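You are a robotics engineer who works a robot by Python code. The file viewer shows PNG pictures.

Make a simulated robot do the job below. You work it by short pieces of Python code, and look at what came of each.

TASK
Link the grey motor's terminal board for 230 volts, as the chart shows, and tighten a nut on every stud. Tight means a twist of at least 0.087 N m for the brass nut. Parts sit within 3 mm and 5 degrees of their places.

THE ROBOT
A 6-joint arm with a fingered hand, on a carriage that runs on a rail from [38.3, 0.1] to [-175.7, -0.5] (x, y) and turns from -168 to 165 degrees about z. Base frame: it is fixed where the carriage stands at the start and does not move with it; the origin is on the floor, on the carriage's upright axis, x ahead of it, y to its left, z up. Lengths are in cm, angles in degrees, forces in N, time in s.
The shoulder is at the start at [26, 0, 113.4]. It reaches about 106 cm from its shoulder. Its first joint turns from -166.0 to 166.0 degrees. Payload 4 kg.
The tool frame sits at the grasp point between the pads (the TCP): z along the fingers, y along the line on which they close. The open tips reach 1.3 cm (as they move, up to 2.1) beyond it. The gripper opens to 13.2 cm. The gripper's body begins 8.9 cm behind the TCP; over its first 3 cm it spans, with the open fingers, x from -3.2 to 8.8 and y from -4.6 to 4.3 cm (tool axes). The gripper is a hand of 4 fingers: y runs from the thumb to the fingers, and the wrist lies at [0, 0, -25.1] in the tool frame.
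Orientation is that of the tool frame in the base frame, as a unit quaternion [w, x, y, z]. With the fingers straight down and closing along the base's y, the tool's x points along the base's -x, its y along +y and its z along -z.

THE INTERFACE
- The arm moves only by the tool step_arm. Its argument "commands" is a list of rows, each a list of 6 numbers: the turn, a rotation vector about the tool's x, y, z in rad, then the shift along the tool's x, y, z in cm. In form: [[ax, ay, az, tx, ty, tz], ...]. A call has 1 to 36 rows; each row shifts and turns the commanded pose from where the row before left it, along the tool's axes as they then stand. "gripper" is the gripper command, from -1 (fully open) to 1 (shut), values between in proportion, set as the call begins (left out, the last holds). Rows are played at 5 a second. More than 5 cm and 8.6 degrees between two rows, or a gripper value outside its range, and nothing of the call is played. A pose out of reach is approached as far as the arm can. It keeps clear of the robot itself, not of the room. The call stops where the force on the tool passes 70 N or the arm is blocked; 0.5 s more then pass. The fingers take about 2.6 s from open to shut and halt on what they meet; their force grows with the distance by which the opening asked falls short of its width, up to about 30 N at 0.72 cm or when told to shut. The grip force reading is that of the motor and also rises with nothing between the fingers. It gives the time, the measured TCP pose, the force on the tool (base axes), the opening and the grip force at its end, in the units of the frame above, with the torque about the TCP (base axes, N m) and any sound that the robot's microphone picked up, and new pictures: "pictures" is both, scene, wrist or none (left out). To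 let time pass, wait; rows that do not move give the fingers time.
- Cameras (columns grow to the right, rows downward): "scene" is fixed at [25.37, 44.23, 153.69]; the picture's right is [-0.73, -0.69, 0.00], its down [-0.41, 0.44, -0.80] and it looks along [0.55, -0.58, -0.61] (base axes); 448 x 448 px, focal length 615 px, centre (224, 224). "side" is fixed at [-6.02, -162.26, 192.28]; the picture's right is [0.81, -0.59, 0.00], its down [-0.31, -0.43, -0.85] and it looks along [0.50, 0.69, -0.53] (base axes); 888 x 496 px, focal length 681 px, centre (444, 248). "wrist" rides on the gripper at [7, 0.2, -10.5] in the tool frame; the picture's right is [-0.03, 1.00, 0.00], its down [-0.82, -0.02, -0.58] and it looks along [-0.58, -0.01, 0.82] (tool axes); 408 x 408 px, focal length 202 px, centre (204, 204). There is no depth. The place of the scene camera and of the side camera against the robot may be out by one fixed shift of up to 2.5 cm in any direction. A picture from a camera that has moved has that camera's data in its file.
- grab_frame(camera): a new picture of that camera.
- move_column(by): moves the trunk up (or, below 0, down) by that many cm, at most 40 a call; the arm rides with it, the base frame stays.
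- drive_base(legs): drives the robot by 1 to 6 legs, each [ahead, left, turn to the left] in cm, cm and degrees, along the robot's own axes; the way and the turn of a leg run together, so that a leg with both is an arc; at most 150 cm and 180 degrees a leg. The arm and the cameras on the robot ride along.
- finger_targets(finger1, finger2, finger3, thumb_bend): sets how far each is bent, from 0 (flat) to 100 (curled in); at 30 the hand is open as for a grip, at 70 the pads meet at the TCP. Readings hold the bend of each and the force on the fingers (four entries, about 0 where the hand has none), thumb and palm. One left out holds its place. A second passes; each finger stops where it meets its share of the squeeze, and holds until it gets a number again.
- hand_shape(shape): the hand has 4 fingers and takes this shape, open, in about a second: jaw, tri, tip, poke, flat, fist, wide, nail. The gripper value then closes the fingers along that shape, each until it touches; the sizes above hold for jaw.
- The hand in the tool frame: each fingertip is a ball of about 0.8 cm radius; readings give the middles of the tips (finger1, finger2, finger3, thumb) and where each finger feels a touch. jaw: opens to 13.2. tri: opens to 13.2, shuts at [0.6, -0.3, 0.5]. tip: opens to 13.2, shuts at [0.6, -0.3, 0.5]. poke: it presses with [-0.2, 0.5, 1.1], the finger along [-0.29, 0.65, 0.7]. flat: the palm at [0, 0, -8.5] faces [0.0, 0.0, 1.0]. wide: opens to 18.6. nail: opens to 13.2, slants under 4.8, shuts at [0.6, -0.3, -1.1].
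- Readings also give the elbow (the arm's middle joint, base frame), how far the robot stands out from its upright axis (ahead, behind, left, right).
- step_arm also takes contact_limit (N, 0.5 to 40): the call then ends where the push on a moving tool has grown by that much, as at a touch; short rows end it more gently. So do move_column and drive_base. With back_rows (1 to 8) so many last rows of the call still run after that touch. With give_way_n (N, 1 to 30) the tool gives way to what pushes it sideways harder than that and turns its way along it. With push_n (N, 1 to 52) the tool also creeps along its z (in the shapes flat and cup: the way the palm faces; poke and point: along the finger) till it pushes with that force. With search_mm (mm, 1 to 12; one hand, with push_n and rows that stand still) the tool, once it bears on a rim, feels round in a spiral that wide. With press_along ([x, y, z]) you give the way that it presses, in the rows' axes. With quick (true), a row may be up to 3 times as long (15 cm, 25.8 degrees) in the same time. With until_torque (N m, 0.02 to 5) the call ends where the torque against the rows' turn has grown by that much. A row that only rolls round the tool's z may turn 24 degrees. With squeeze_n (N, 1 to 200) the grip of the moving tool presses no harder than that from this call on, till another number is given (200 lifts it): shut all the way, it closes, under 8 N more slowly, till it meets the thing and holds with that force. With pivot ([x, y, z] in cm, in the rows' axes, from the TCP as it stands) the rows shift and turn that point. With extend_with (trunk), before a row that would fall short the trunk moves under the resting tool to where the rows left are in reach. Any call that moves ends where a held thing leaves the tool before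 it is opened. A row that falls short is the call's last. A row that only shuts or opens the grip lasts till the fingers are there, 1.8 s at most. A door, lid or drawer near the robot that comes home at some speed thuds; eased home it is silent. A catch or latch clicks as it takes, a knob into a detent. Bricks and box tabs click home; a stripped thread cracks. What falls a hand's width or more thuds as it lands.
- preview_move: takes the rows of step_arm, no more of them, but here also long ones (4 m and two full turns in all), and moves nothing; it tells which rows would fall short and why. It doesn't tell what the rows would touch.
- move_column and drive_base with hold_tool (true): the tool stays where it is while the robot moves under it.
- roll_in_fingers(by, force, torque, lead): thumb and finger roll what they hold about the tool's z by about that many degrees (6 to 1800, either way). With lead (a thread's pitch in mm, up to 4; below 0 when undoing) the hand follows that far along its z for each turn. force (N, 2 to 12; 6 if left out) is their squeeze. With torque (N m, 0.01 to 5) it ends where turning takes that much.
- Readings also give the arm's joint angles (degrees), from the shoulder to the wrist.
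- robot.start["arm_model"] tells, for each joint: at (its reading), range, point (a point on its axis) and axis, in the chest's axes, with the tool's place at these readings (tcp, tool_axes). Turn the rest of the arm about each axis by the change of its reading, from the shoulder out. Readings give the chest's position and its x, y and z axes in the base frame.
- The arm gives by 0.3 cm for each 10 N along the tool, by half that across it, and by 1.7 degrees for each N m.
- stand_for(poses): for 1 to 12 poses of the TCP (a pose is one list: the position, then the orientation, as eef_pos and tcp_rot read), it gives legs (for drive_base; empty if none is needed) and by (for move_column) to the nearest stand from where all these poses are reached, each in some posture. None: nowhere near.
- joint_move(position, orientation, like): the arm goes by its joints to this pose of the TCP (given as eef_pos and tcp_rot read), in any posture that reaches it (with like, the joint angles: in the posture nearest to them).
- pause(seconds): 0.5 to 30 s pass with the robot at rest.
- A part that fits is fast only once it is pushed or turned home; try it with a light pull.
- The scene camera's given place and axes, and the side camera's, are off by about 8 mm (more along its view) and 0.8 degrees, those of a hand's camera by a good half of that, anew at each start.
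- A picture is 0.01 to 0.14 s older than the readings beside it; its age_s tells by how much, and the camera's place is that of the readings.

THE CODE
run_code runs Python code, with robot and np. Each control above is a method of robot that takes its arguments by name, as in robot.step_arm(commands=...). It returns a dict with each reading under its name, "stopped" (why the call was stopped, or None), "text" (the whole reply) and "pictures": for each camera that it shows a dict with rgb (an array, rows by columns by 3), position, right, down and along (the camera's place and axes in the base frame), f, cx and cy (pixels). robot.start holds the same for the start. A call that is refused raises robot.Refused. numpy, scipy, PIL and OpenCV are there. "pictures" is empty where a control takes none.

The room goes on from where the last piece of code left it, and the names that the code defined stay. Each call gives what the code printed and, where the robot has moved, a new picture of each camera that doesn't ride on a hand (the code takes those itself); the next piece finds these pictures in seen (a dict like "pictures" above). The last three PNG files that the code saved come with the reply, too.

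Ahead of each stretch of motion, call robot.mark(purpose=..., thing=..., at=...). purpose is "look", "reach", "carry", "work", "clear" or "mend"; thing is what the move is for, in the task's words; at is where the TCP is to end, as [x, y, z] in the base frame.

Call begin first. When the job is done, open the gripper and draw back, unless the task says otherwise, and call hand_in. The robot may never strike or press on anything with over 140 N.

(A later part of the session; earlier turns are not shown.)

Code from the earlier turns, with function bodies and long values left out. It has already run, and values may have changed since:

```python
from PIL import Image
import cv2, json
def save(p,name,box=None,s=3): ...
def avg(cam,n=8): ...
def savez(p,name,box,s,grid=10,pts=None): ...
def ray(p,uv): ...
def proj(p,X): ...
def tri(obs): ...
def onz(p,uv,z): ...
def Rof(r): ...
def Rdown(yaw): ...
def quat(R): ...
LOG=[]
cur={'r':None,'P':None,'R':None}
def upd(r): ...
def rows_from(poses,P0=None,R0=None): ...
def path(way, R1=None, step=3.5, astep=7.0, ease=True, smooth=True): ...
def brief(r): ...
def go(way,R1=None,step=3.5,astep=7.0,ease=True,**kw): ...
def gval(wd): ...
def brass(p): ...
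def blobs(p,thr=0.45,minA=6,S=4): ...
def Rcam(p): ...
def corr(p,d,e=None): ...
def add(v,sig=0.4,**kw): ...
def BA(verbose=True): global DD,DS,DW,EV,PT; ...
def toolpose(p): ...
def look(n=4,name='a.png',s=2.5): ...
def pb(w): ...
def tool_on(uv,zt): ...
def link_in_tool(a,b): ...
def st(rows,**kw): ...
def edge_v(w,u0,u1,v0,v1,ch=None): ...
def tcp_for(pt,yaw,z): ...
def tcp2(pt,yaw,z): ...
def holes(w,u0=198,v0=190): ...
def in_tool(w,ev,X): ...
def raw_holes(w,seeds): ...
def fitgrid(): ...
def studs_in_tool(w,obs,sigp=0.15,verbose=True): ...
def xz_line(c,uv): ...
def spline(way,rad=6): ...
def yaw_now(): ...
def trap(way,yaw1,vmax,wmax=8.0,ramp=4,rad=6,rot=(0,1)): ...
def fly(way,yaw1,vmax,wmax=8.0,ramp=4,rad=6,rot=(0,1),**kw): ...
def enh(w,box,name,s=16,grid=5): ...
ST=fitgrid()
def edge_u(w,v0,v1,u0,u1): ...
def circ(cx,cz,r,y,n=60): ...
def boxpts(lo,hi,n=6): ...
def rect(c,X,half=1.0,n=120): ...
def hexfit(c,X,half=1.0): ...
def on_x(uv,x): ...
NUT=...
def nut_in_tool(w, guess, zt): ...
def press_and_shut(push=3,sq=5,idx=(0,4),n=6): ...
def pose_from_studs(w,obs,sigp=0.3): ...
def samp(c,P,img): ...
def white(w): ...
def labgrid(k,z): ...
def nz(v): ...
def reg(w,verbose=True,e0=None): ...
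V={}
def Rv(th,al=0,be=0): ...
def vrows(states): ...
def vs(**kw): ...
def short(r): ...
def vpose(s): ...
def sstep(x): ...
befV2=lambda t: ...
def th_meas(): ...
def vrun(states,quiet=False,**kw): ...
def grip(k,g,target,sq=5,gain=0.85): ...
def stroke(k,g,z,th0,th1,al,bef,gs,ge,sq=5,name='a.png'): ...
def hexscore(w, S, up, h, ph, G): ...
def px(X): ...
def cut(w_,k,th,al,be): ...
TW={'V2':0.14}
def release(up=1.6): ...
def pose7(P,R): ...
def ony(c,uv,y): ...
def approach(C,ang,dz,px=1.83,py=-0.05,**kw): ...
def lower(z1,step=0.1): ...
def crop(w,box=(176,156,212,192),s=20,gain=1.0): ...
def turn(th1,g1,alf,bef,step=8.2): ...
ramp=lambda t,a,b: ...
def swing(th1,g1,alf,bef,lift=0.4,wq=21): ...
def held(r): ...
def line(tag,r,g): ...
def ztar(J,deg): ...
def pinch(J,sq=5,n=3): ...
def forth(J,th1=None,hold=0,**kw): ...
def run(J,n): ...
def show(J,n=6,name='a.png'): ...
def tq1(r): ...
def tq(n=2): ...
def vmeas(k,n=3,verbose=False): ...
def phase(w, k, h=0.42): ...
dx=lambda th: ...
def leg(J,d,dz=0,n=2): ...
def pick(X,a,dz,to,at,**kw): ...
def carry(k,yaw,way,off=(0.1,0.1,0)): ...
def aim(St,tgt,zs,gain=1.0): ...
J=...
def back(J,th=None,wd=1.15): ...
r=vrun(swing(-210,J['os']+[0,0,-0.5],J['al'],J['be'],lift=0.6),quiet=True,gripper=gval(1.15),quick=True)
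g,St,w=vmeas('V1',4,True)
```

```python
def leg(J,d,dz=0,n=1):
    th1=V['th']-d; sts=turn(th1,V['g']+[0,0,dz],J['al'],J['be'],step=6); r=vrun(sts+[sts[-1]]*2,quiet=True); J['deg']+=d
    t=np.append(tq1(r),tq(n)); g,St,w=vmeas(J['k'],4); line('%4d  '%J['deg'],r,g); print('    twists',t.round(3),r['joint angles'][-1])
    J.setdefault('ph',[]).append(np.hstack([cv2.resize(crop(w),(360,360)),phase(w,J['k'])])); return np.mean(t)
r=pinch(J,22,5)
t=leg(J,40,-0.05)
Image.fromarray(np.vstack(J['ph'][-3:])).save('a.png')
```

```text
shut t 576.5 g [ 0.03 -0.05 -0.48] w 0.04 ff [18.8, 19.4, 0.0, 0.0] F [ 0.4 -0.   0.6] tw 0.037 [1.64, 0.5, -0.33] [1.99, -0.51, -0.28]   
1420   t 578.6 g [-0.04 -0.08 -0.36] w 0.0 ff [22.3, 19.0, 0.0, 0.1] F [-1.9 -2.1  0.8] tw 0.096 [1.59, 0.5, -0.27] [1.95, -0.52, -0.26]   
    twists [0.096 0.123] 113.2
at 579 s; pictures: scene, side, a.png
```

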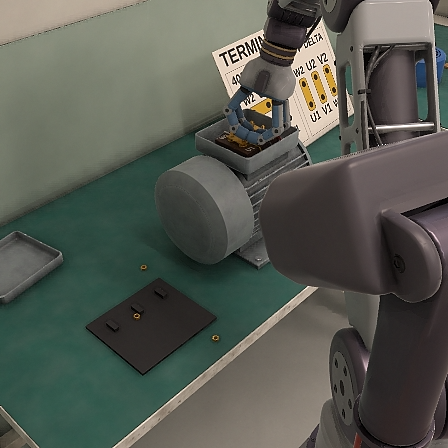

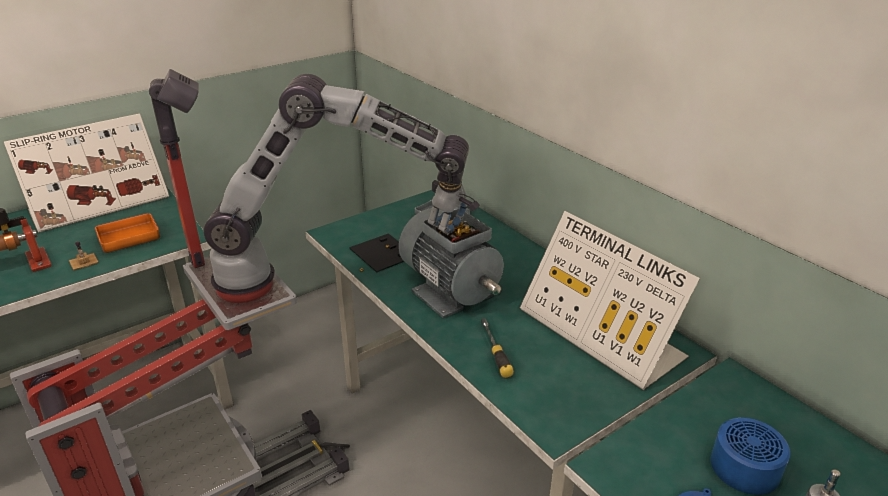

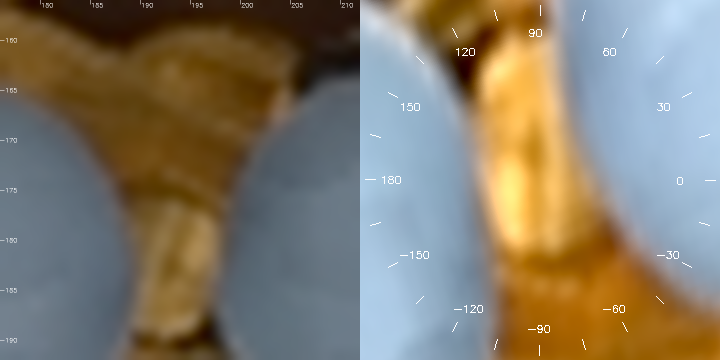

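```python
t=leg(J,22,-0.12,n=2)
Image.fromarray(np.vstack(J['ph'][-3:])).save('a.png')
```

```text
1442   t 580.6 g [-0.08 -0.04 -0.4 ] w 0.0 ff [23.8, 18.4, 0.1, 0.0] F [-5.  -2.2  1.8] tw 0.073 [1.62, 0.51, -0.29] [1.98, -0.6, -0.33]   
    twists [0.073 0.083 0.084] 130.8
at 582 s; pictures: scene, side, a.png
```

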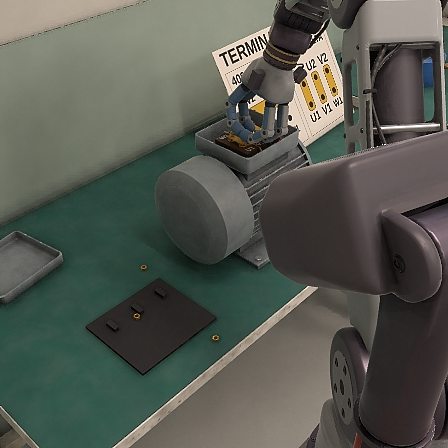

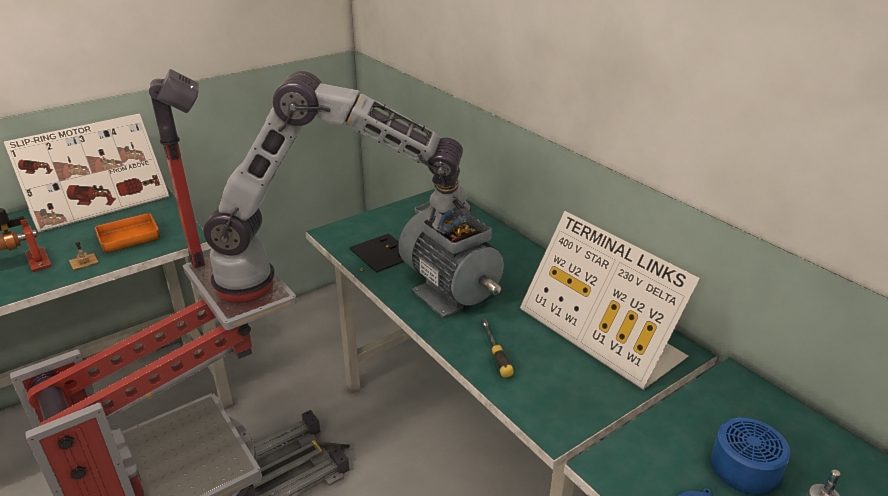

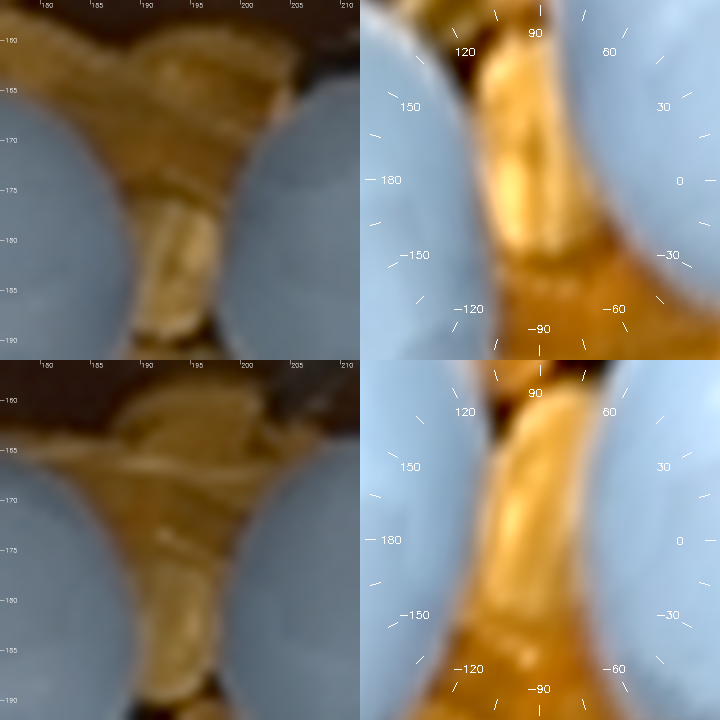

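```python
V['g']=V['g']+0; 
sts=turn(V['th']-28,V['g']+[-0.08,0,-0.05],J['al'],J['be'],step=5); r=vrun(sts,quiet=True); J['deg']+=28
t=np.append(tq1(r),tq(2)); g,St,w=vmeas(J['k'],6); line('%4d  '%J['deg'],r,g); print('    twists',t.round(3),r['joint angles'][-1],[x['touch'] for x in LOG[-2:]])
Image.fromarray(crop(w)).save('a.png')
```

```text
1470   t 583.4 g [-0.1   0.06 -0.37] w 0.0 ff [24.2, 20.6, 0.0, 0.1] F [-6.4 -2.6  2. ] tw 0.121 [1.58, 0.49, -0.29] [1.9, -0.66, -0.22]   
    twists [0.121 0.118 0.186] 158.4 [[[1.57, 0.5, -0.24], None, None, [1.87, -0.68, -0.27]], [[1.73, 0.51, -0.28], None, None, [2.06, -0.65, -0.18]]]
at 584 s; pictures: scene, side, a.png
```

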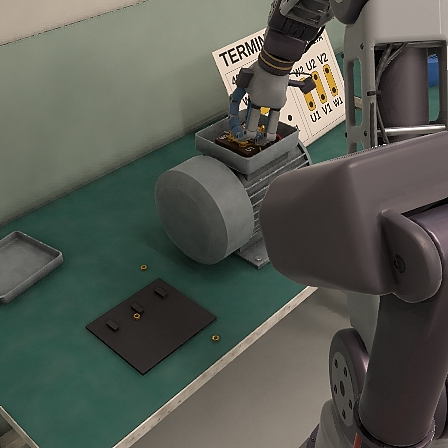

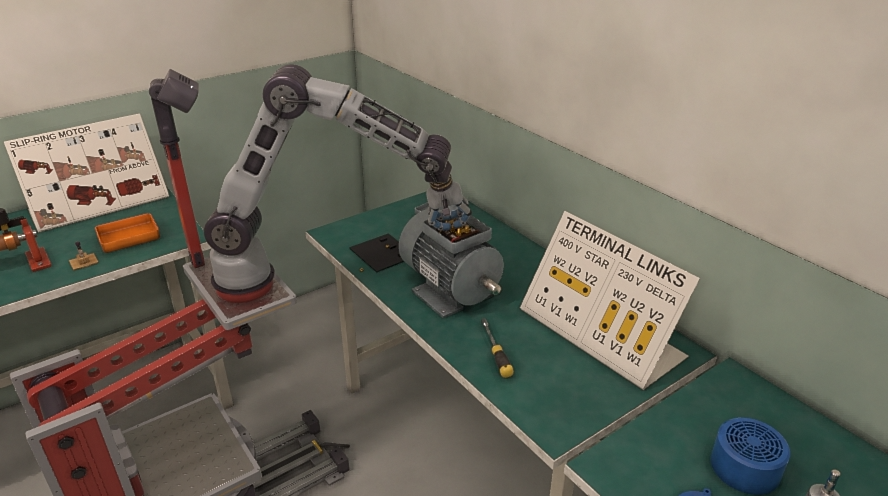

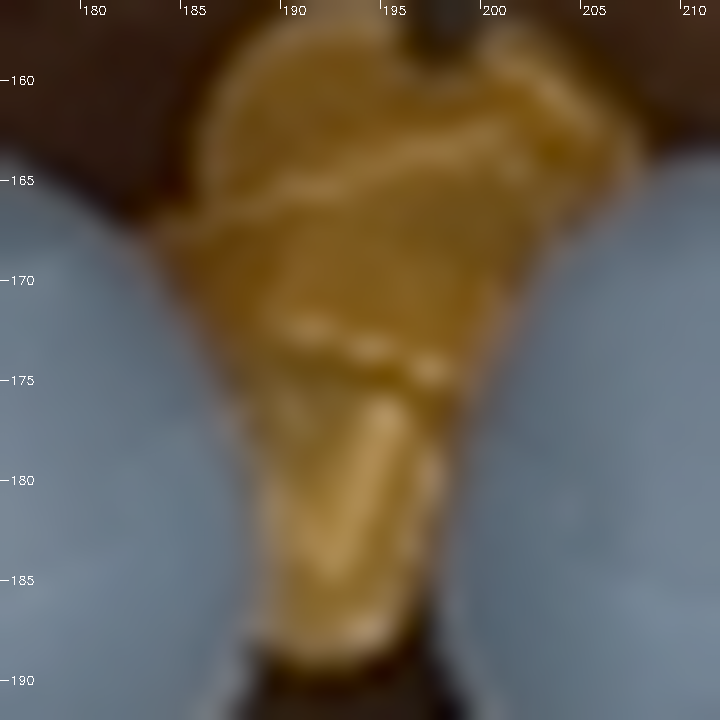

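```python
TW['V1']=0.14
robot.mark(purpose='clear',thing='brass nut on stud V1',at=[91.7,-31.3,98.7])
r=release(); w=avg('wrist',5); savez(w,'b.png',(130,90,270,230),6,grid=10)
T=tcp_for(NUT['N4'],-165,75.1)
robot.mark(purpose='reach',thing='brass nut',at=[float(v) for v in T])
P=cur['P']; way=[P+[0,0,3.5],[80,-17,101],[T[0]+0.5,T[1]-0.5,86],T]
print(robot.preview_move(commands=rows_from(trap(way,-165,4.0)))['text'])
r=fly(way,-165,4.0,gripper=gval(1.6))
w=look(4,'a.png',2)
X,a,af,q,im=nut_in_tool(w,[1.8,0],(cur['P'][2]+toolpose(w)[0][2])/2-74.5+0.05); print(X.round(2),round(a,1),round(af,2),round(q,2),r['joint angles'])
```

```text
t 586.9 yaw 61.8 w 1.09 ff [0.1, 0.0, 0.0, 0.0] F [-0.6, 0.4, -0.2] T [-0.01, 0.02, 0.04] touch None  
every row is in reach
fingertips at the last pose, as now bent (base frame): [[76.1, -8.1, 76.3], [72.6, -8.9, 76.3], [72.0, -6.4, 76.3], [75.5, -5.4, 76.3]]
rows 20
{'clock': 591.4, 'stopped': None, 'eef_pos': [73.88, -7.17, 75.27], 'wrist_force': [0.1, 0.3, -0.4], 'wrist_torque': [-0.04, -0.03, -0.04], 'grip_width': 1.47, 'finger_force': 0.1, 'finger forces': [0.0, 0.1, 0.0, 0.0, 0.0, 0.0], 'fingertips': [[1.77, 1.55, -1.03], [-1.78, 1.61, -1.1], [-1.82, -1.58, -1.1], [1.92, -1.58, -1.11]]} rot [  -0.1     0.13 -165.18]
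   >> ["joints allow a turn about the tool's z of: [110.0, -230.0]"]
cam-derived TCP [73.749 -7.029 75.304] [   0.06    0.05 -165.32]
[1.75 0.08 0.84] 5.1 1.06 0.17 [12.4, 23.0, 0.0, 143.3, 0.1, 13.6, 62.6]
at 591 s; pictures: scene, side, b.png, a.png
```

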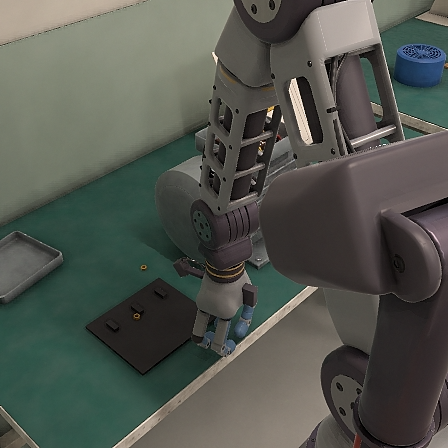

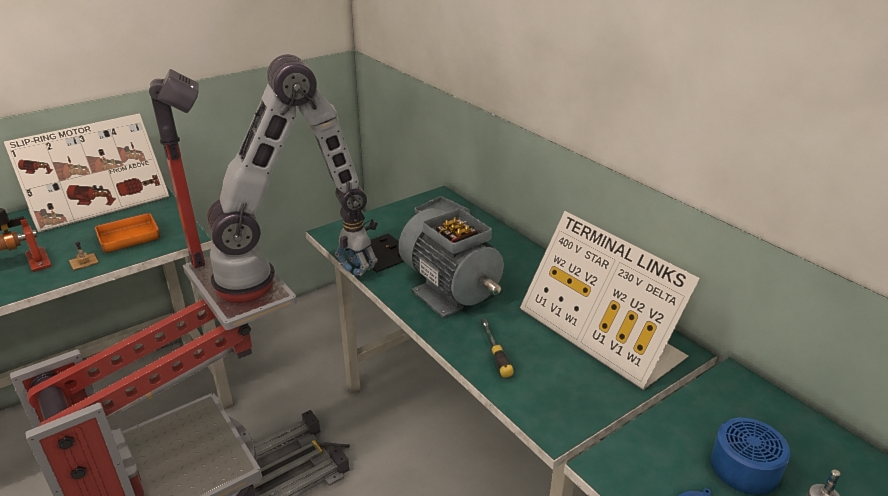

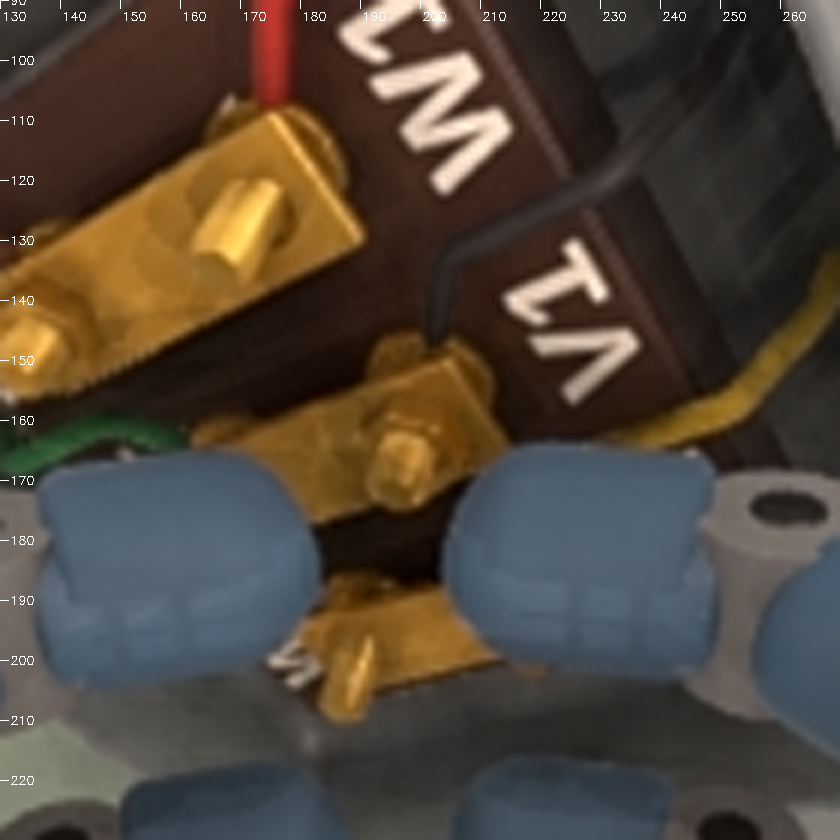

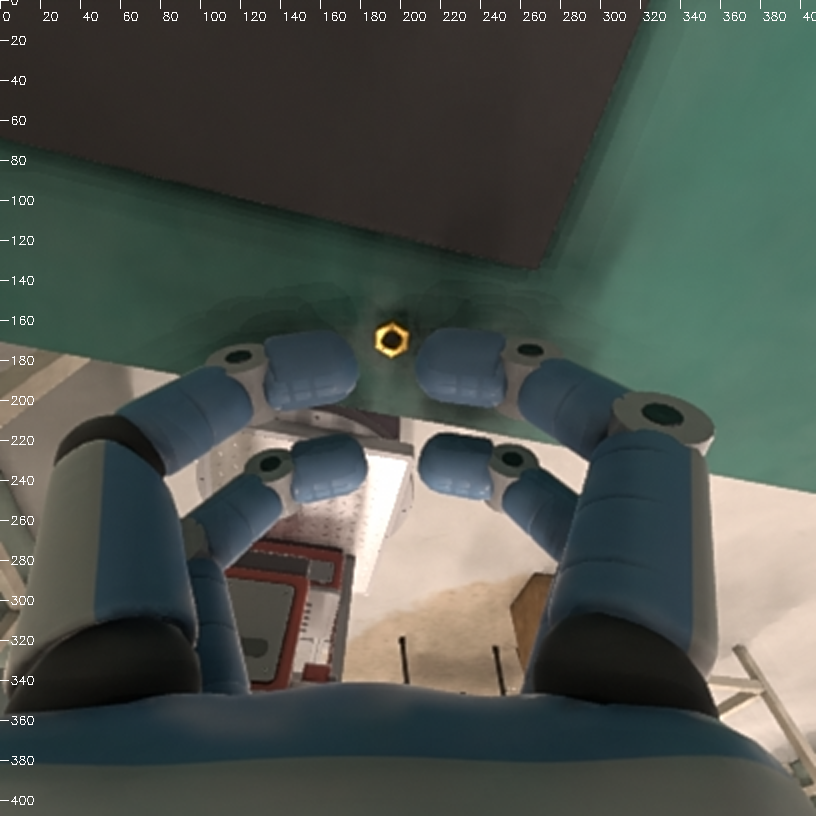

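```python
WN=pick(X,a,1.38,'U1',tcp_for(ST['U1'],-173,97.2))
```

```text
{'clock': 592.3, 'stopped': None, 'eef_pos': [73.95, -7.14, 73.84], 'wrist_force': [-0.5, -0.1, 0.2], 'wrist_torque': [-0.01, 0.01, 0.0], 'grip_width': 1.47, 'finger_force': 0.1, 'finger forces': [0.0, 0.0, 0.0, 0.0, 0.0, 0.1], 'fingertips': [[1.77, 1.55, -1.03], [-1.78, 1.61, -1.1], [-1.82, -1.58, -1.1], [1.92, -1.58, -1.11]]} rot [   0.01    0.11 -170.13]
   >> ["joints allow a turn about the tool's z of: [100.0, -240.0]"]
{'clock': 593.2, 'stopped': None, 'eef_pos': [73.96, -7.16, 73.81], 'wrist_force': [-1.4, -1.0, 3.7], 'wrist_torque': [0.0, -0.01, 0.0], 'grip_width': 1.53, 'finger_force': 0.0, 'finger forces': [0.3, 0.6, 0.6, 0.0, 1.2, 0.0], 'fingertips': [[1.77, 1.55, -1.03], [-1.78, 1.61, -1.1], [-1.82, -1.58, -1.1], [1.92, -1.58, -1.11]]} rot [   0.01    0.11 -170.13]
   >> ['mean force: [-0.21, 0.26, 0.98]', 'touch: [[1.82, 1.62, -0.28], [-1.84, 1.58, -0.33], [-1.4, -1.11, -0.3], [1.76, -1.52, -0.28]]', "joints allow a turn about the tool's z of: [100.0, -240.0]"]
{'clock': 594.8, 'stopped': None, 'eef_pos': [73.98, -7.17, 73.76], 'wrist_force': [0.3, 0.6, 3.3], 'wrist_torque': [0.02, -0.06, 0.01], 'grip_width': 0.36, 'finger_force': 5.2, 'finger forces': [4.0, 0.0, 0.0, 0.0, 4.1, 0.1], 'fingertips': [[1.76, 1.0, -1.18], [-1.82, 0.75, -1.19], [-1.78, -0.46, -1.15], [1.9, -1.09, -1.19]]} rot [   0.01    0.11 -170.13]
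   >> ['mean force: [-0.05, -0.22, 2.75]', 'touch: [[1.93, 0.55, -0.79], -, -, [1.79, -0.5, -0.68]]', "joints allow a turn about the tool's z of: [100.0, -240.0]"]
{'clock': 596.0, 'stopped': None, 'eef_pos': [73.91, -7.15, 76.07], 'wrist_force': [0.3, -0.3, -0.3], 'wrist_torque': [-0.01, 0.0, -0.01], 'grip_width': 0.3, 'finger_force': 4.8, 'finger forces': [2.9, 0.0, 0.0, 0.0, 2.9, 0.0], 'fingertips': [[1.82, 1.08, -1.04], [-1.82, 0.75, -1.19], [-1.78, -0.46, -1.15], [1.89, -1.11, -1.13]]} rot [   0.01    0.11 -170.13]
   >> ['touch: [[1.91, 0.5, -0.36], -, -, [1.89, -0.58, -0.46]]', "joints allow a turn about the tool's z of: [100.0, -240.0]"]
at 596 s; pictures: scene, side, a.png
```

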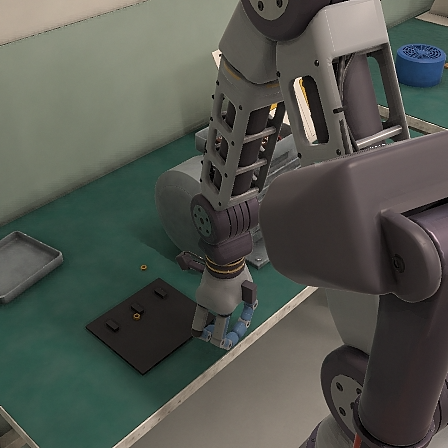

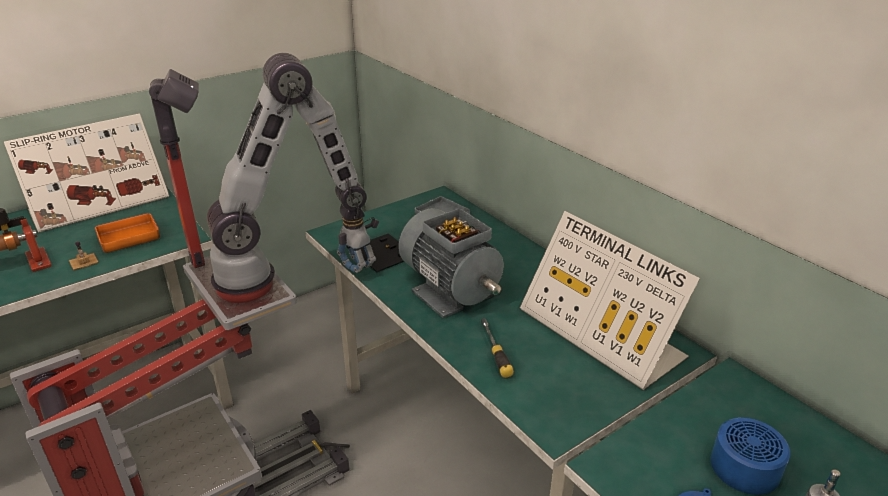

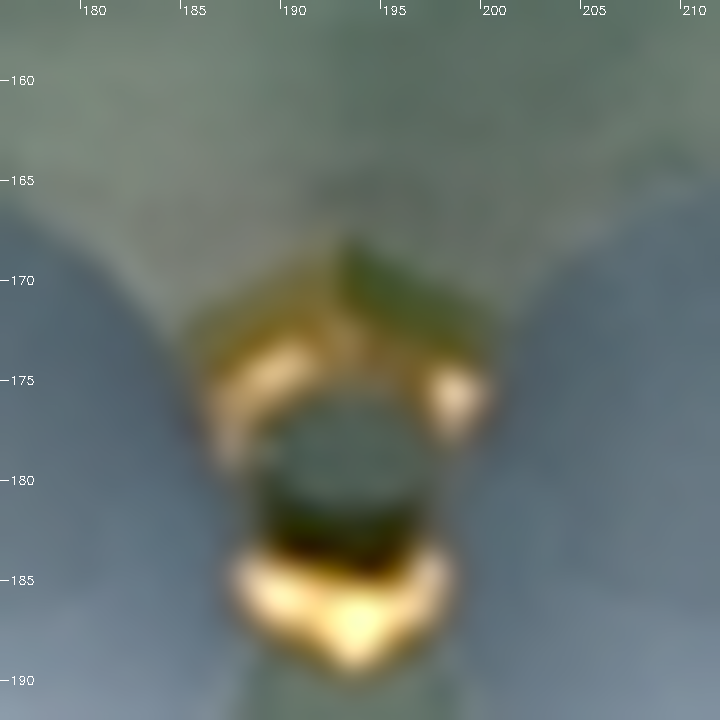

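```python
g,St,w=carry('U1',-173,[[77,-11,97],[84,-21,102]],off=(0,0.1,0)); print(px(St)+0.5)
```

```text
rows 33
{'clock': 603.1, 'stopped': None, 'eef_pos': [88.94, -30.24, 99.16], 'wrist_force': [0.4, 0.6, -0.1], 'wrist_torque': [0.04, 0.01, -0.01], 'grip_width': 0.14, 'finger_force': 5.3, 'finger forces': [3.4, 0.1, 0.1, 0.1, 3.6, 0.1], 'fingertips': [[1.82, 1.08, -1.04], [-1.82, 0.73, -1.1], [-1.77, -0.55, -1.12], [1.89, -1.11, -1.13]]} rot [   0.11   -0.12 -172.89]
   >> ['touch: [[1.87, 0.55, -0.39], -, -, [1.9, -0.47, -0.39]]', "joints allow a turn about the tool's z of: [120.0, -220.0]"]
reg e [ 0.212 -0.167  0.125 -0.012 -0.007 -0.175] {'U1': 0.28, 'V1': 0.19, 'W1': 0.17, 'W2': 0.98, 'U2': 0.98, 'V2': 0.76} used ['W2', 'U2']
g [-0.12 -0.12  2.16] stud in tool [ 1.89 -0.13  1.79]
[[193.464 162.424]]
at 603 s; pictures: scene, side, a.png
```

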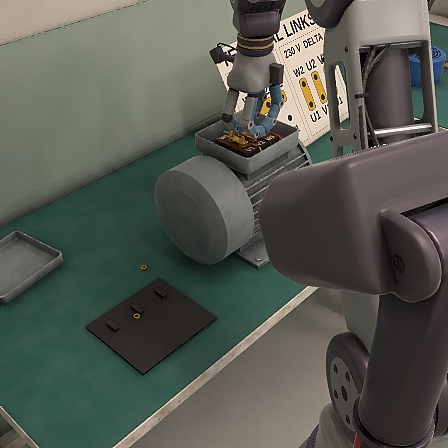

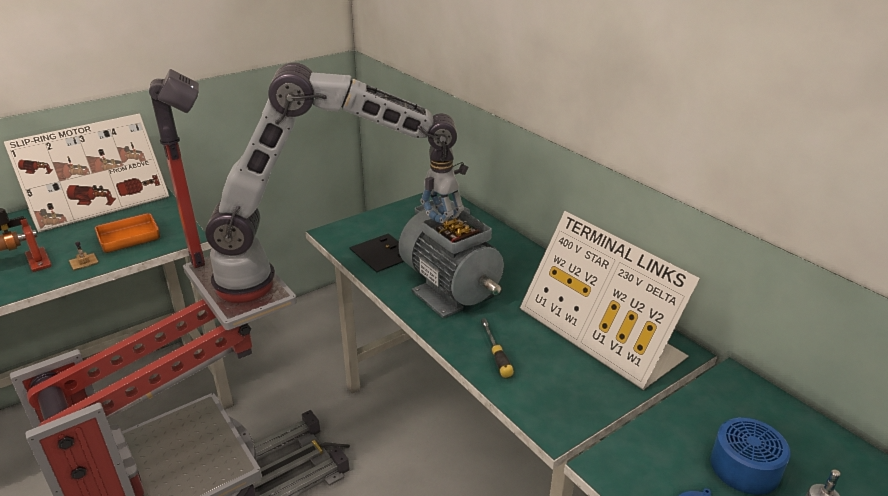

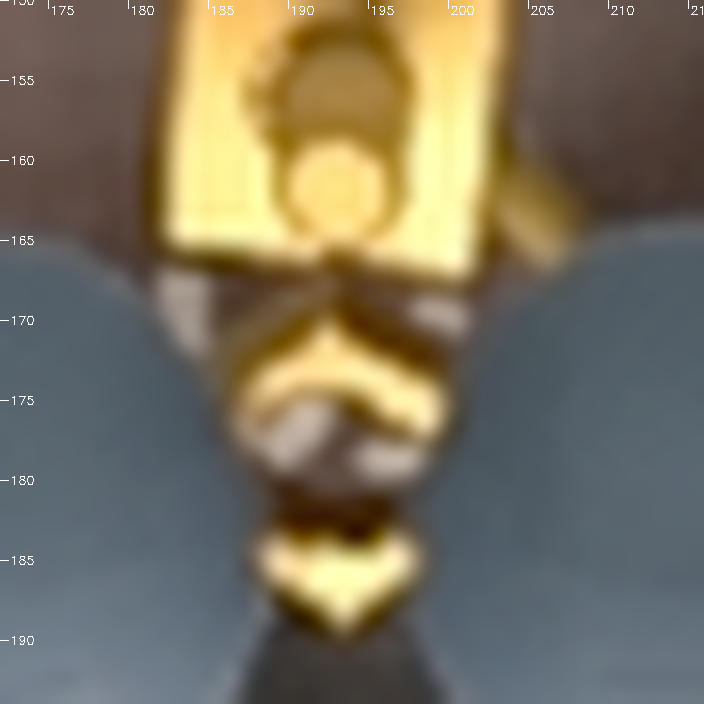

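```python
V['g']=g.copy()
r=vrun(aim(St,(1.73,-0.05),[1.7,1.3,1.0,0.88],gain=0.9))
g,St,w=vmeas('U1',4,True); print('g',g.round(2),'stud in tool',St.round(2),px(St)+0.5)
Image.fromarray(crop(w,(172,150,216,194),16)).save('a.png')
```

```text
t 604.1 yaw -172.9 w 0.14 ff [3.4, 3.6, 0.0, 0.1] F [0.0, 0.0, 0.3] T [-0.01, 0.0, -0.02] touch [[1.96, 0.54, -0.42], None, None, [1.97, -0.53, -0.43]]  
reg e [ 0.012 -0.256  0.044 -0.014 -0.    -0.162] {'U1': -0.0, 'V1': -0.04, 'W1': 0.15, 'W2': 0.99, 'U2': 0.98, 'V2': 0.74} used ['W2', 'U2']
g [ 0.07 -0.01  1.07] stud in tool [ 1.68 -0.05  0.7 ] [[194.252 172.681]]
at 604 s; pictures: scene, side, a.png
```

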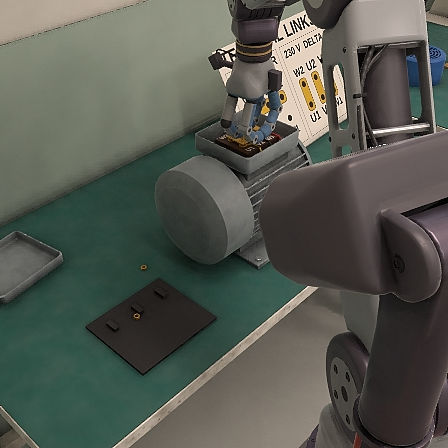

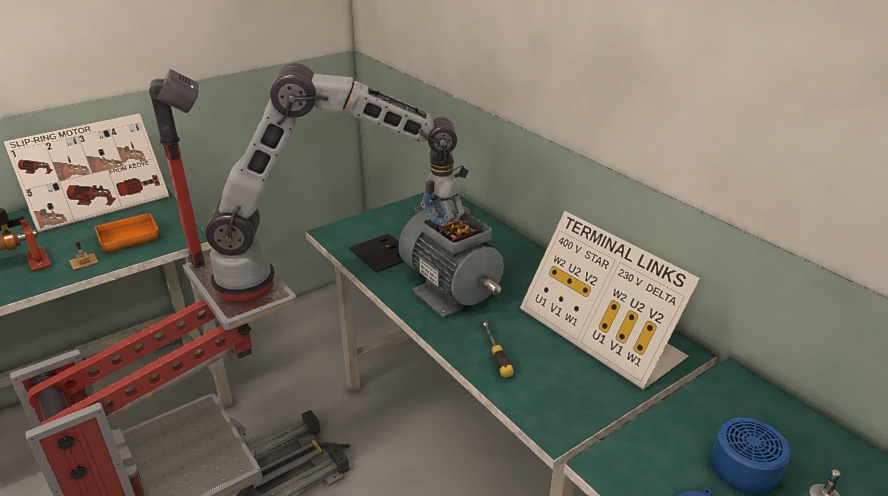

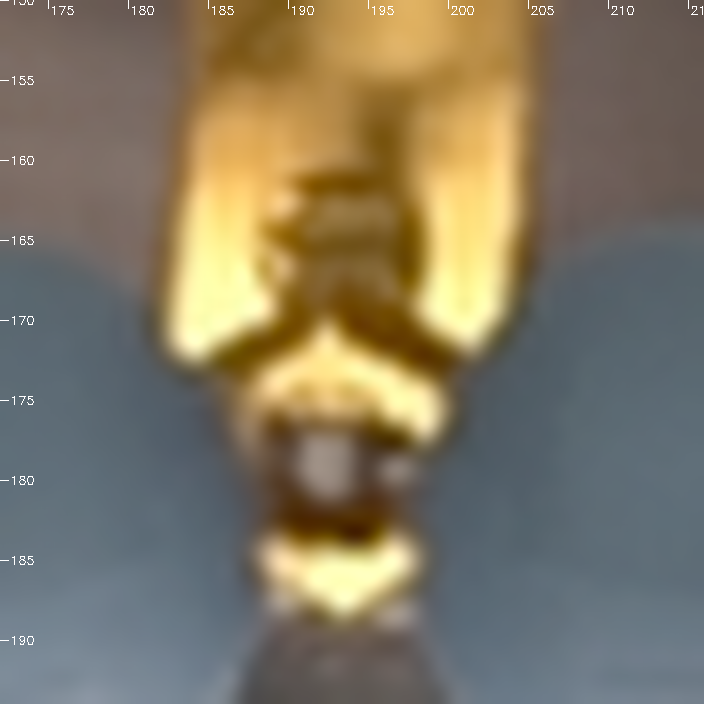

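```python
V['g']=g.copy()
r=vrun(aim(St,(1.705,-0.05),[0.92,0.78,0.66,0.55,0.44,0.33,0.22,0.11,0.0]),contact_limit=2.2)
g,St,w=vmeas('U1',4,True); print('g',g.round(2),'stud in tool',St.round(2),px(St)+0.5)
Image.fromarray(crop(w,(172,150,216,194),16)).save('a.png')
befU1=lambda t:(-6-5*ramp(t,-113,-150))*(1-ramp(t,-196,-225))+11*ramp(t,-225,-254)
sts=turn(-293,V['g'],lambda t:8*ramp(t,-200,-260),lambda t:11*ramp(t,-215,-265)); print(robot.preview_move(commands=[[float(v) for v in x] for x in vrows(sts)])['text'])
```

```text
t 606.3 yaw -173.0 w 0.14 ff [3.9, 3.1, 0.0, 0.1] F [0.4, 0.2, -0.7] T [0.03, 0.0, 0.02] touch [[2.06, 0.48, -0.42], None, None, [1.91, -0.46, -0.41]]  
reg e [ 0.158 -0.244  0.124 -0.016 -0.003 -0.187] {'U1': 0.11, 'V1': 0.28, 'W1': 0.08, 'W2': 0.99, 'U2': 0.98, 'V2': 0.73} used ['W2', 'U2']
g [-0.05 -0.   -0.06] stud in tool [ 1.8  -0.03 -0.43] [[193.744 179.754]]
every row is in reach
fingertips at the last pose, as now bent (base frame): [[89.9, -29.4, 97.7], [91.5, -26.2, 98.3], [92.6, -26.7, 98.5], [91.7, -30.3, 98.1]]
at 606 s; pictures: scene, side, a.png
```

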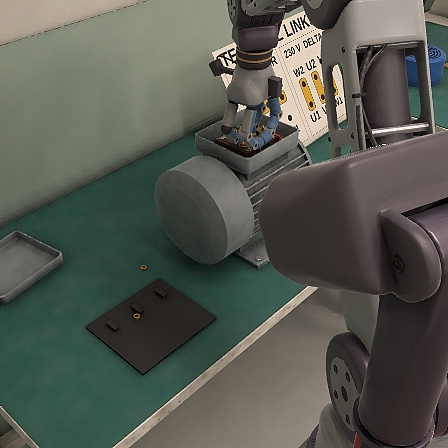

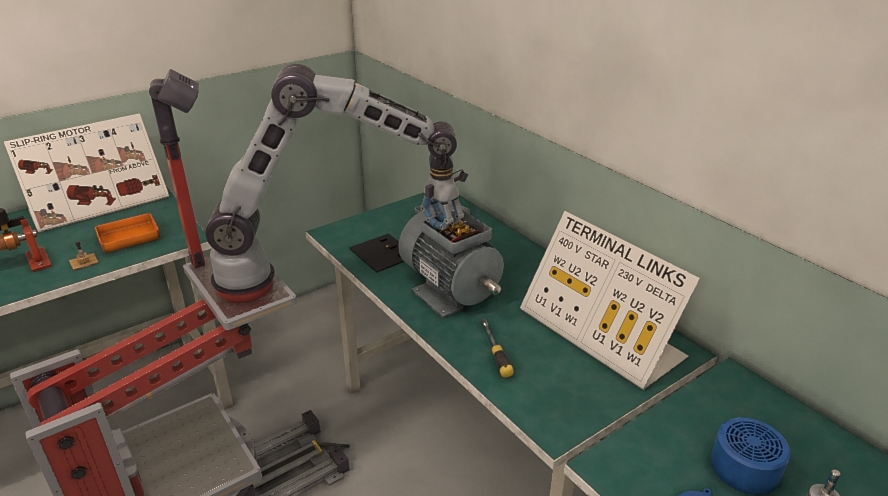

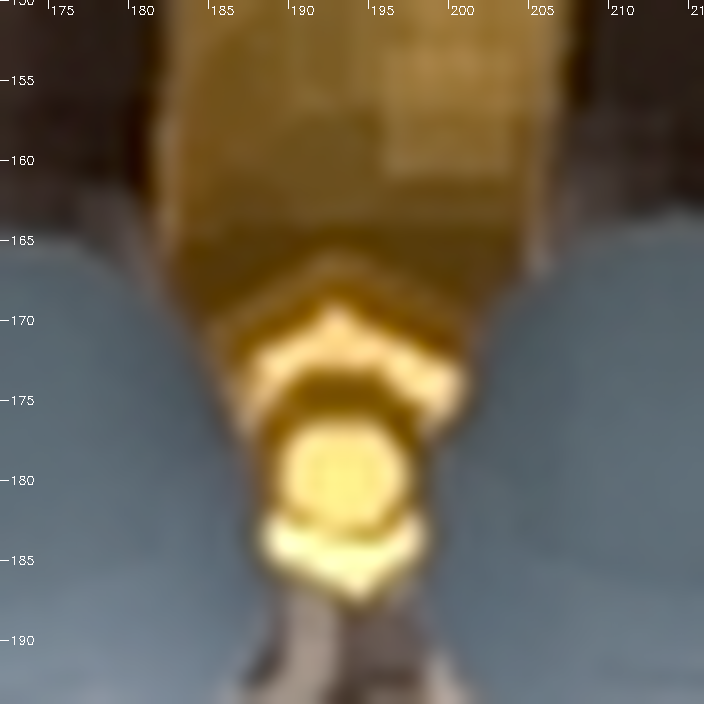

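```python
robot.mark(purpose='work',thing='brass nut on stud U1',at=[91.5,-28.4,96.9])
V['g']=g.copy()
JU1=J=dict(k='U1',th0=-113,th1=-293,al=8,be=befU1,cap=-0.48,deg=0,os=np.array([0,0,-0.03]),oe=np.array([0,0,-0.06]),pics=[])
sts=turn(-293,[0,0,-0.06],lambda t:8*ramp(t,-225,-275),lambda t:11*ramp(t,-228,-268))
for s in sts: s['g'][2]-=0.22*ramp(s['th'],-185,-220)
r=vrun(sts,quiet=True,contact_limit=9); g,St,w=vmeas('U1',3); J['deg']=90; line('  90  ',r,g); print(r['joint angles'])
J['oe']=V['g']-g+[0,0,-0.02]
r=back(J); Image.fromarray(np.hstack([crop(J['w']),cv2.resize(phase(J['w'],'U1',0.15),None,fx=2,fy=2)])).save('b.png')
```

```text
90   t 610.0 g [-0.04  0.11 -0.12] w 0.19 ff [5.3, 4.7, 0.1, 0.0] F [-2.  -2.6  2.4] tw -0.014 [1.94, 0.49, -0.43] [1.95, -0.59, -0.41]   
[33.6, 20.7, 0.0, 99.5, 12.7, 51.0, 162.5]
  open t 613.7 g [ 0.03 -0.04 -0.29] w 1.19 ff [0.1, 0.0, 0.1, 0.0] F [ 0.2  0.4 -2. ] tw 0.011 None None
at 614 s; pictures: scene, side, b.png
```

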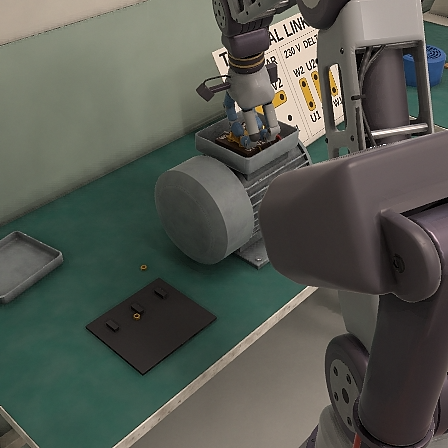

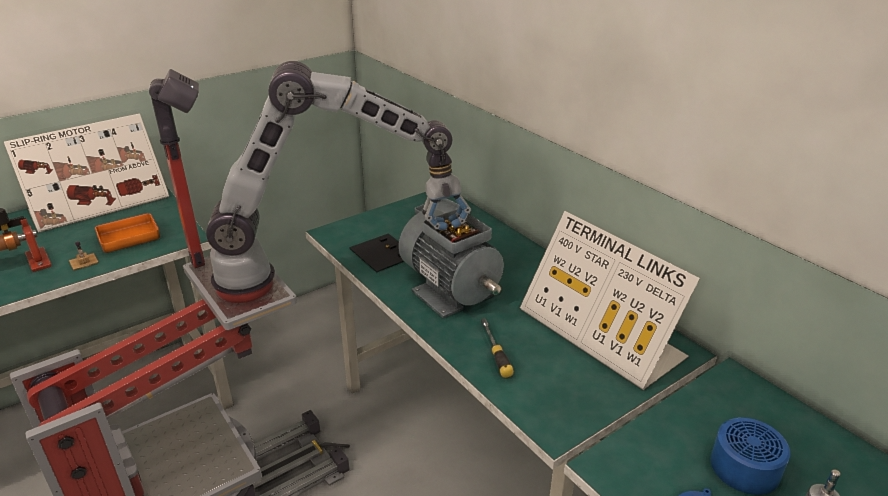

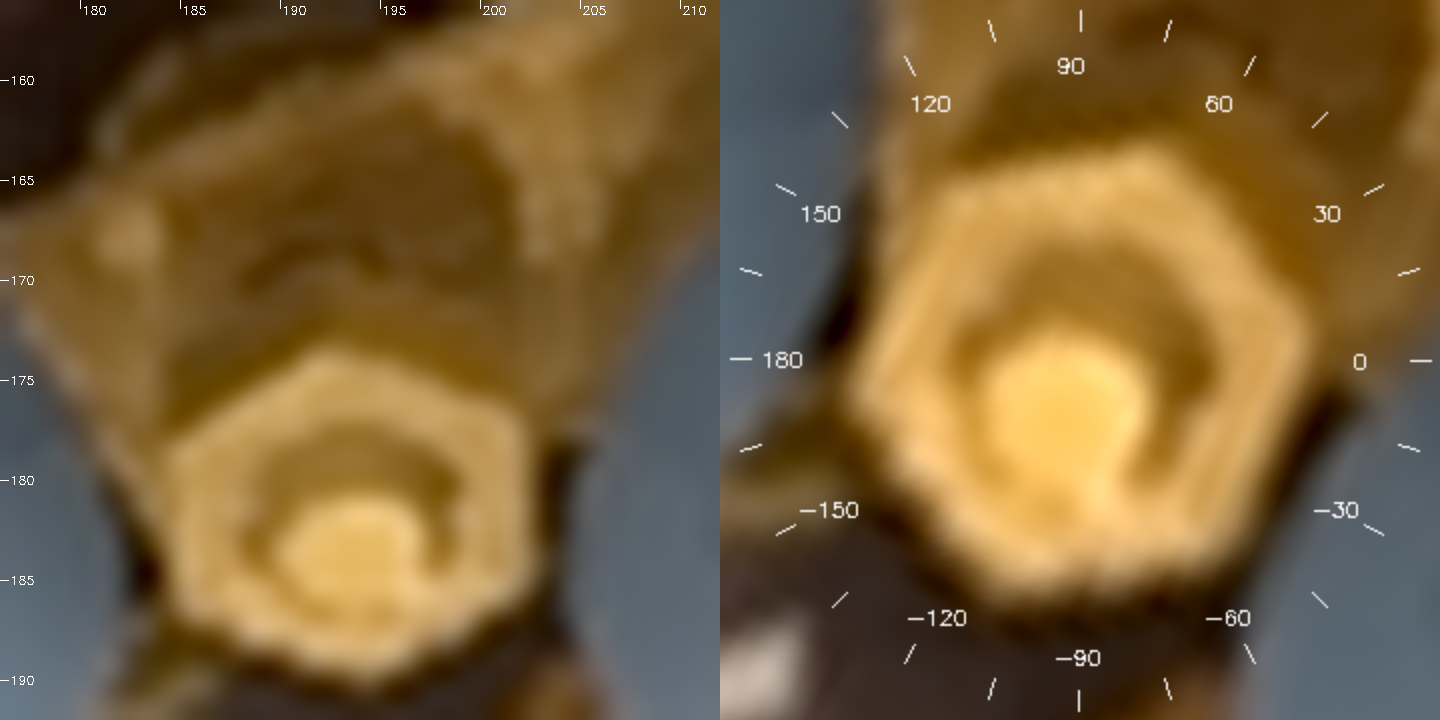

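```python
r=pinch(J)
if held(r):
    r=forth(J)
    if held(r) and not r['stopped']: print(run(J,3))
show(J)
```

```text
shut t 615.0 g [ 0.03 -0.04 -0.22] w 0.23 ff [6.0, 4.7, 0.0, 0.0] F [0.  0.  1.6] tw 0.030 [1.77, 0.49, -0.39] [2.01, -0.5, -0.51]   
 270   t 620.3 g [-0.11  0.03 -0.14] w 0.25 ff [8.4, 5.7, 0.0, 0.0] F [-4.4 -0.4  3.5] tw 0.016 [1.8, 0.32, -0.47] [1.93, -0.55, -0.44]   
  open t 624.9 g [ 0.12  0.08 -0.23] w 1.11 ff [0.0, 0.0, 0.1, 0.1] F [0.6 0.1 0.2] tw 0.020 None None   
  shut t 625.9 g [ 0.03  0.02 -0.23] w 0.3 ff [5.2, 3.7, 0.1, 0.1] F [ 0.7 -0.5  1.3] tw -0.033 [1.76, 0.49, -0.39] [2.02, -0.5, -0.56]   
 450   t 631.1 g [-0.05  0.05 -0.26] w 0.25 ff [8.1, 5.7, 0.0, 0.0] F [-2.9  0.5  4.7] tw 0.015 [1.74, 0.55, -0.41] [2.02, -0.53, -0.51]   
  open t 635.6 g [-0.15 -0.06 -0.32] w 1.09 ff [0.0, 0.0, 0.0, 0.0] F [ 0.3  0.6 -0.5] tw -0.039 None None   
  shut t 636.7 g [-0.04 -0.06 -0.32] w 0.28 ff [4.5, 4.5, 0.1, 0.0] F [-0.4 -0.2  1.2] tw 0.025 [1.85, 0.46, -0.4] [2.02, -0.44, -0.51]   
 630   t 641.9 g [-0.03  0.01 -0.29] w 0.27 ff [8.4, 5.7, 0.1, 0.1] F [-5.6 -1.2  3.9] tw -0.009 [1.82, 0.48, -0.45] [2.01, -0.56, -0.43]   
  open t 646.5 g [ 0.    0.11 -0.22] w 1.09 ff [0.0, 0.0, 0.0, 0.0] F [-0.6 -0.6  0.2] tw -0.017 None None   
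  shut t 647.5 g [ 0.    0.03 -0.3 ] w 0.16 ff [4.6, 6.3, 0.0, 0.0] F [-0.5  0.4  1.4] tw 0.009 [1.77, 0.58, -0.47] [2.02, -0.51, -0.43]   
 810   t 652.9 g [-0.05 -0.02 -0.3 ] w 0.21 ff [8.9, 5.6, 0.1, 0.1] F [-4.4 -0.1  4. ] tw 0.028 [1.82, 0.49, -0.43] [1.96, -0.57, -0.44]   
True
at 653 s; pictures: scene, side, a.png
```

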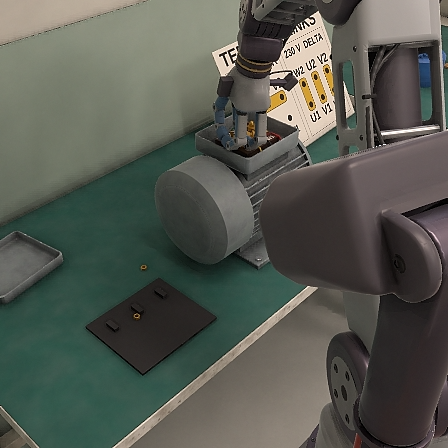

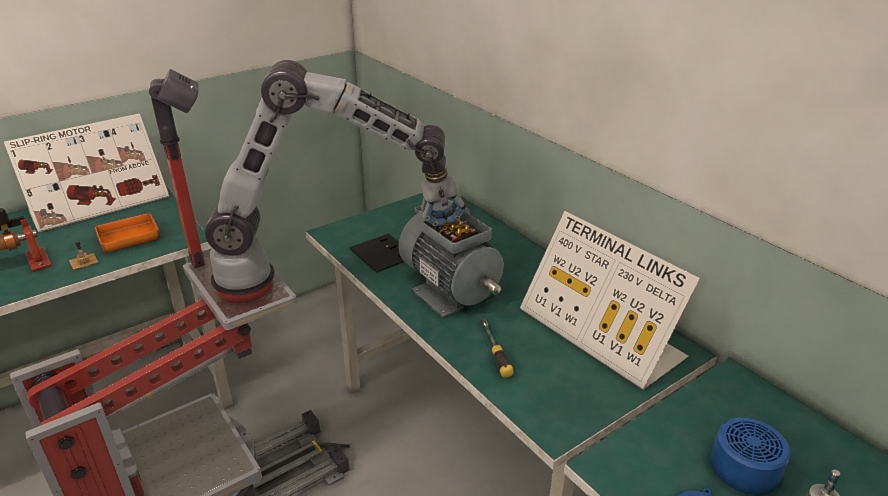

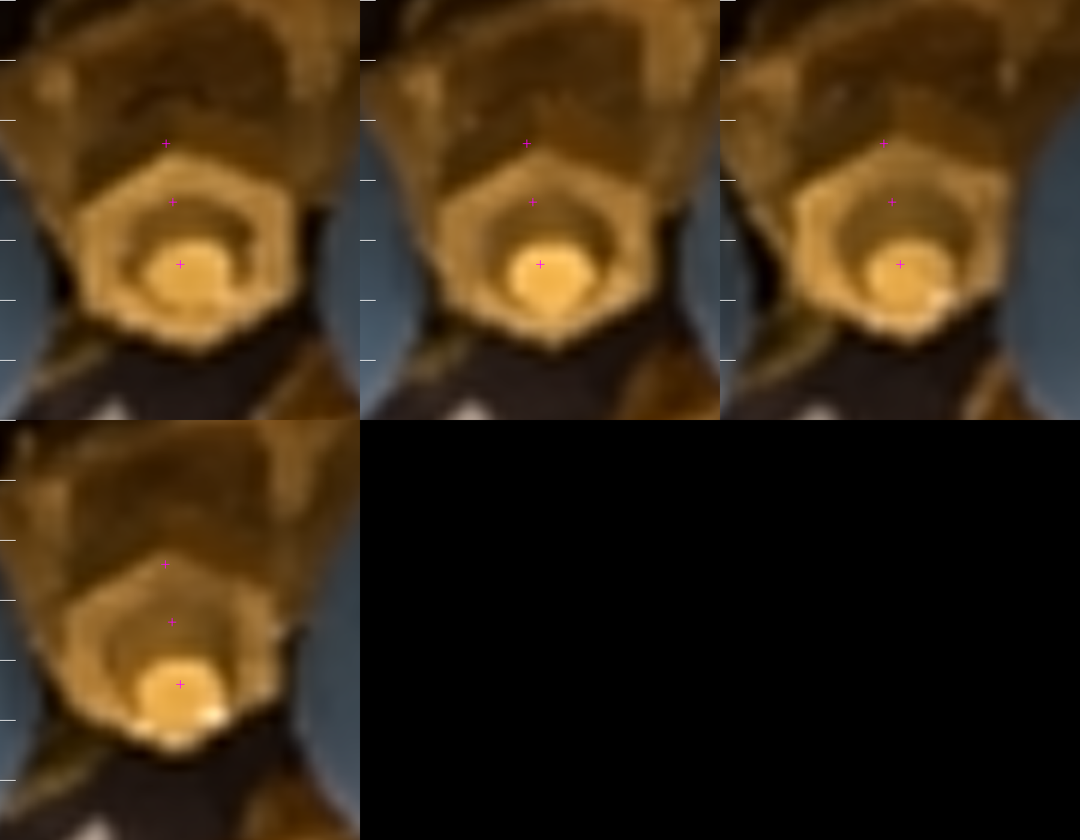

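```python
ok=run(J,3); print(ok)
if ok:
    J['cap']=-0.52; r=back(J); Image.fromarray(np.hstack([crop(J['w']),cv2.resize(phase(J['w'],'U1',0.45),None,fx=2,fy=2)])).save('b.png')
show(J)
```

```text
open t 657.4 g [ 0.05 -0.11 -0.41] w 1.14 ff [0.0, 0.0, 0.0, 0.0] F [ 0.2  0.2 -0.1] tw 0.002 None None   
  shut t 658.8 g [ 0.05 -0.03 -0.41] w 0.25 ff [4.6, 5.4, 0.0, 0.0] F [-0.6  0.4  1.1] tw -0.005 [1.83, 0.39, -0.41] [1.99, -0.6, -0.55]   
t 664.2 yaw 72.6 w 0.26 ff [6.7, 6.6, 0.0, 0.0] F [-0.9, 0.8, 5.5] T [-0.07, 0.02, -0.04] touch [[1.99, 0.38, -0.46], None, None, [1.92, -0.58, -0.37]] stopped in row 24: the force on the tool changed by as much as was asked; the commanded pose now lies on the row's line, as far along as the tool got 
 985   t 664.2 g [-0.15  0.02 -0.4 ] w 0.26 ff [6.7, 6.6, 0.0, 0.0] F [-0.9  0.8  5.5] tw -0.018 [1.99, 0.38, -0.46] [1.92, -0.58, -0.37]   stopped in row 24: the force on the tool changed by as much as was asked; the commanded pose now lies on the row's line, as far along as the tool got
stop
False
at 664 s; pictures: scene, side, a.png
```

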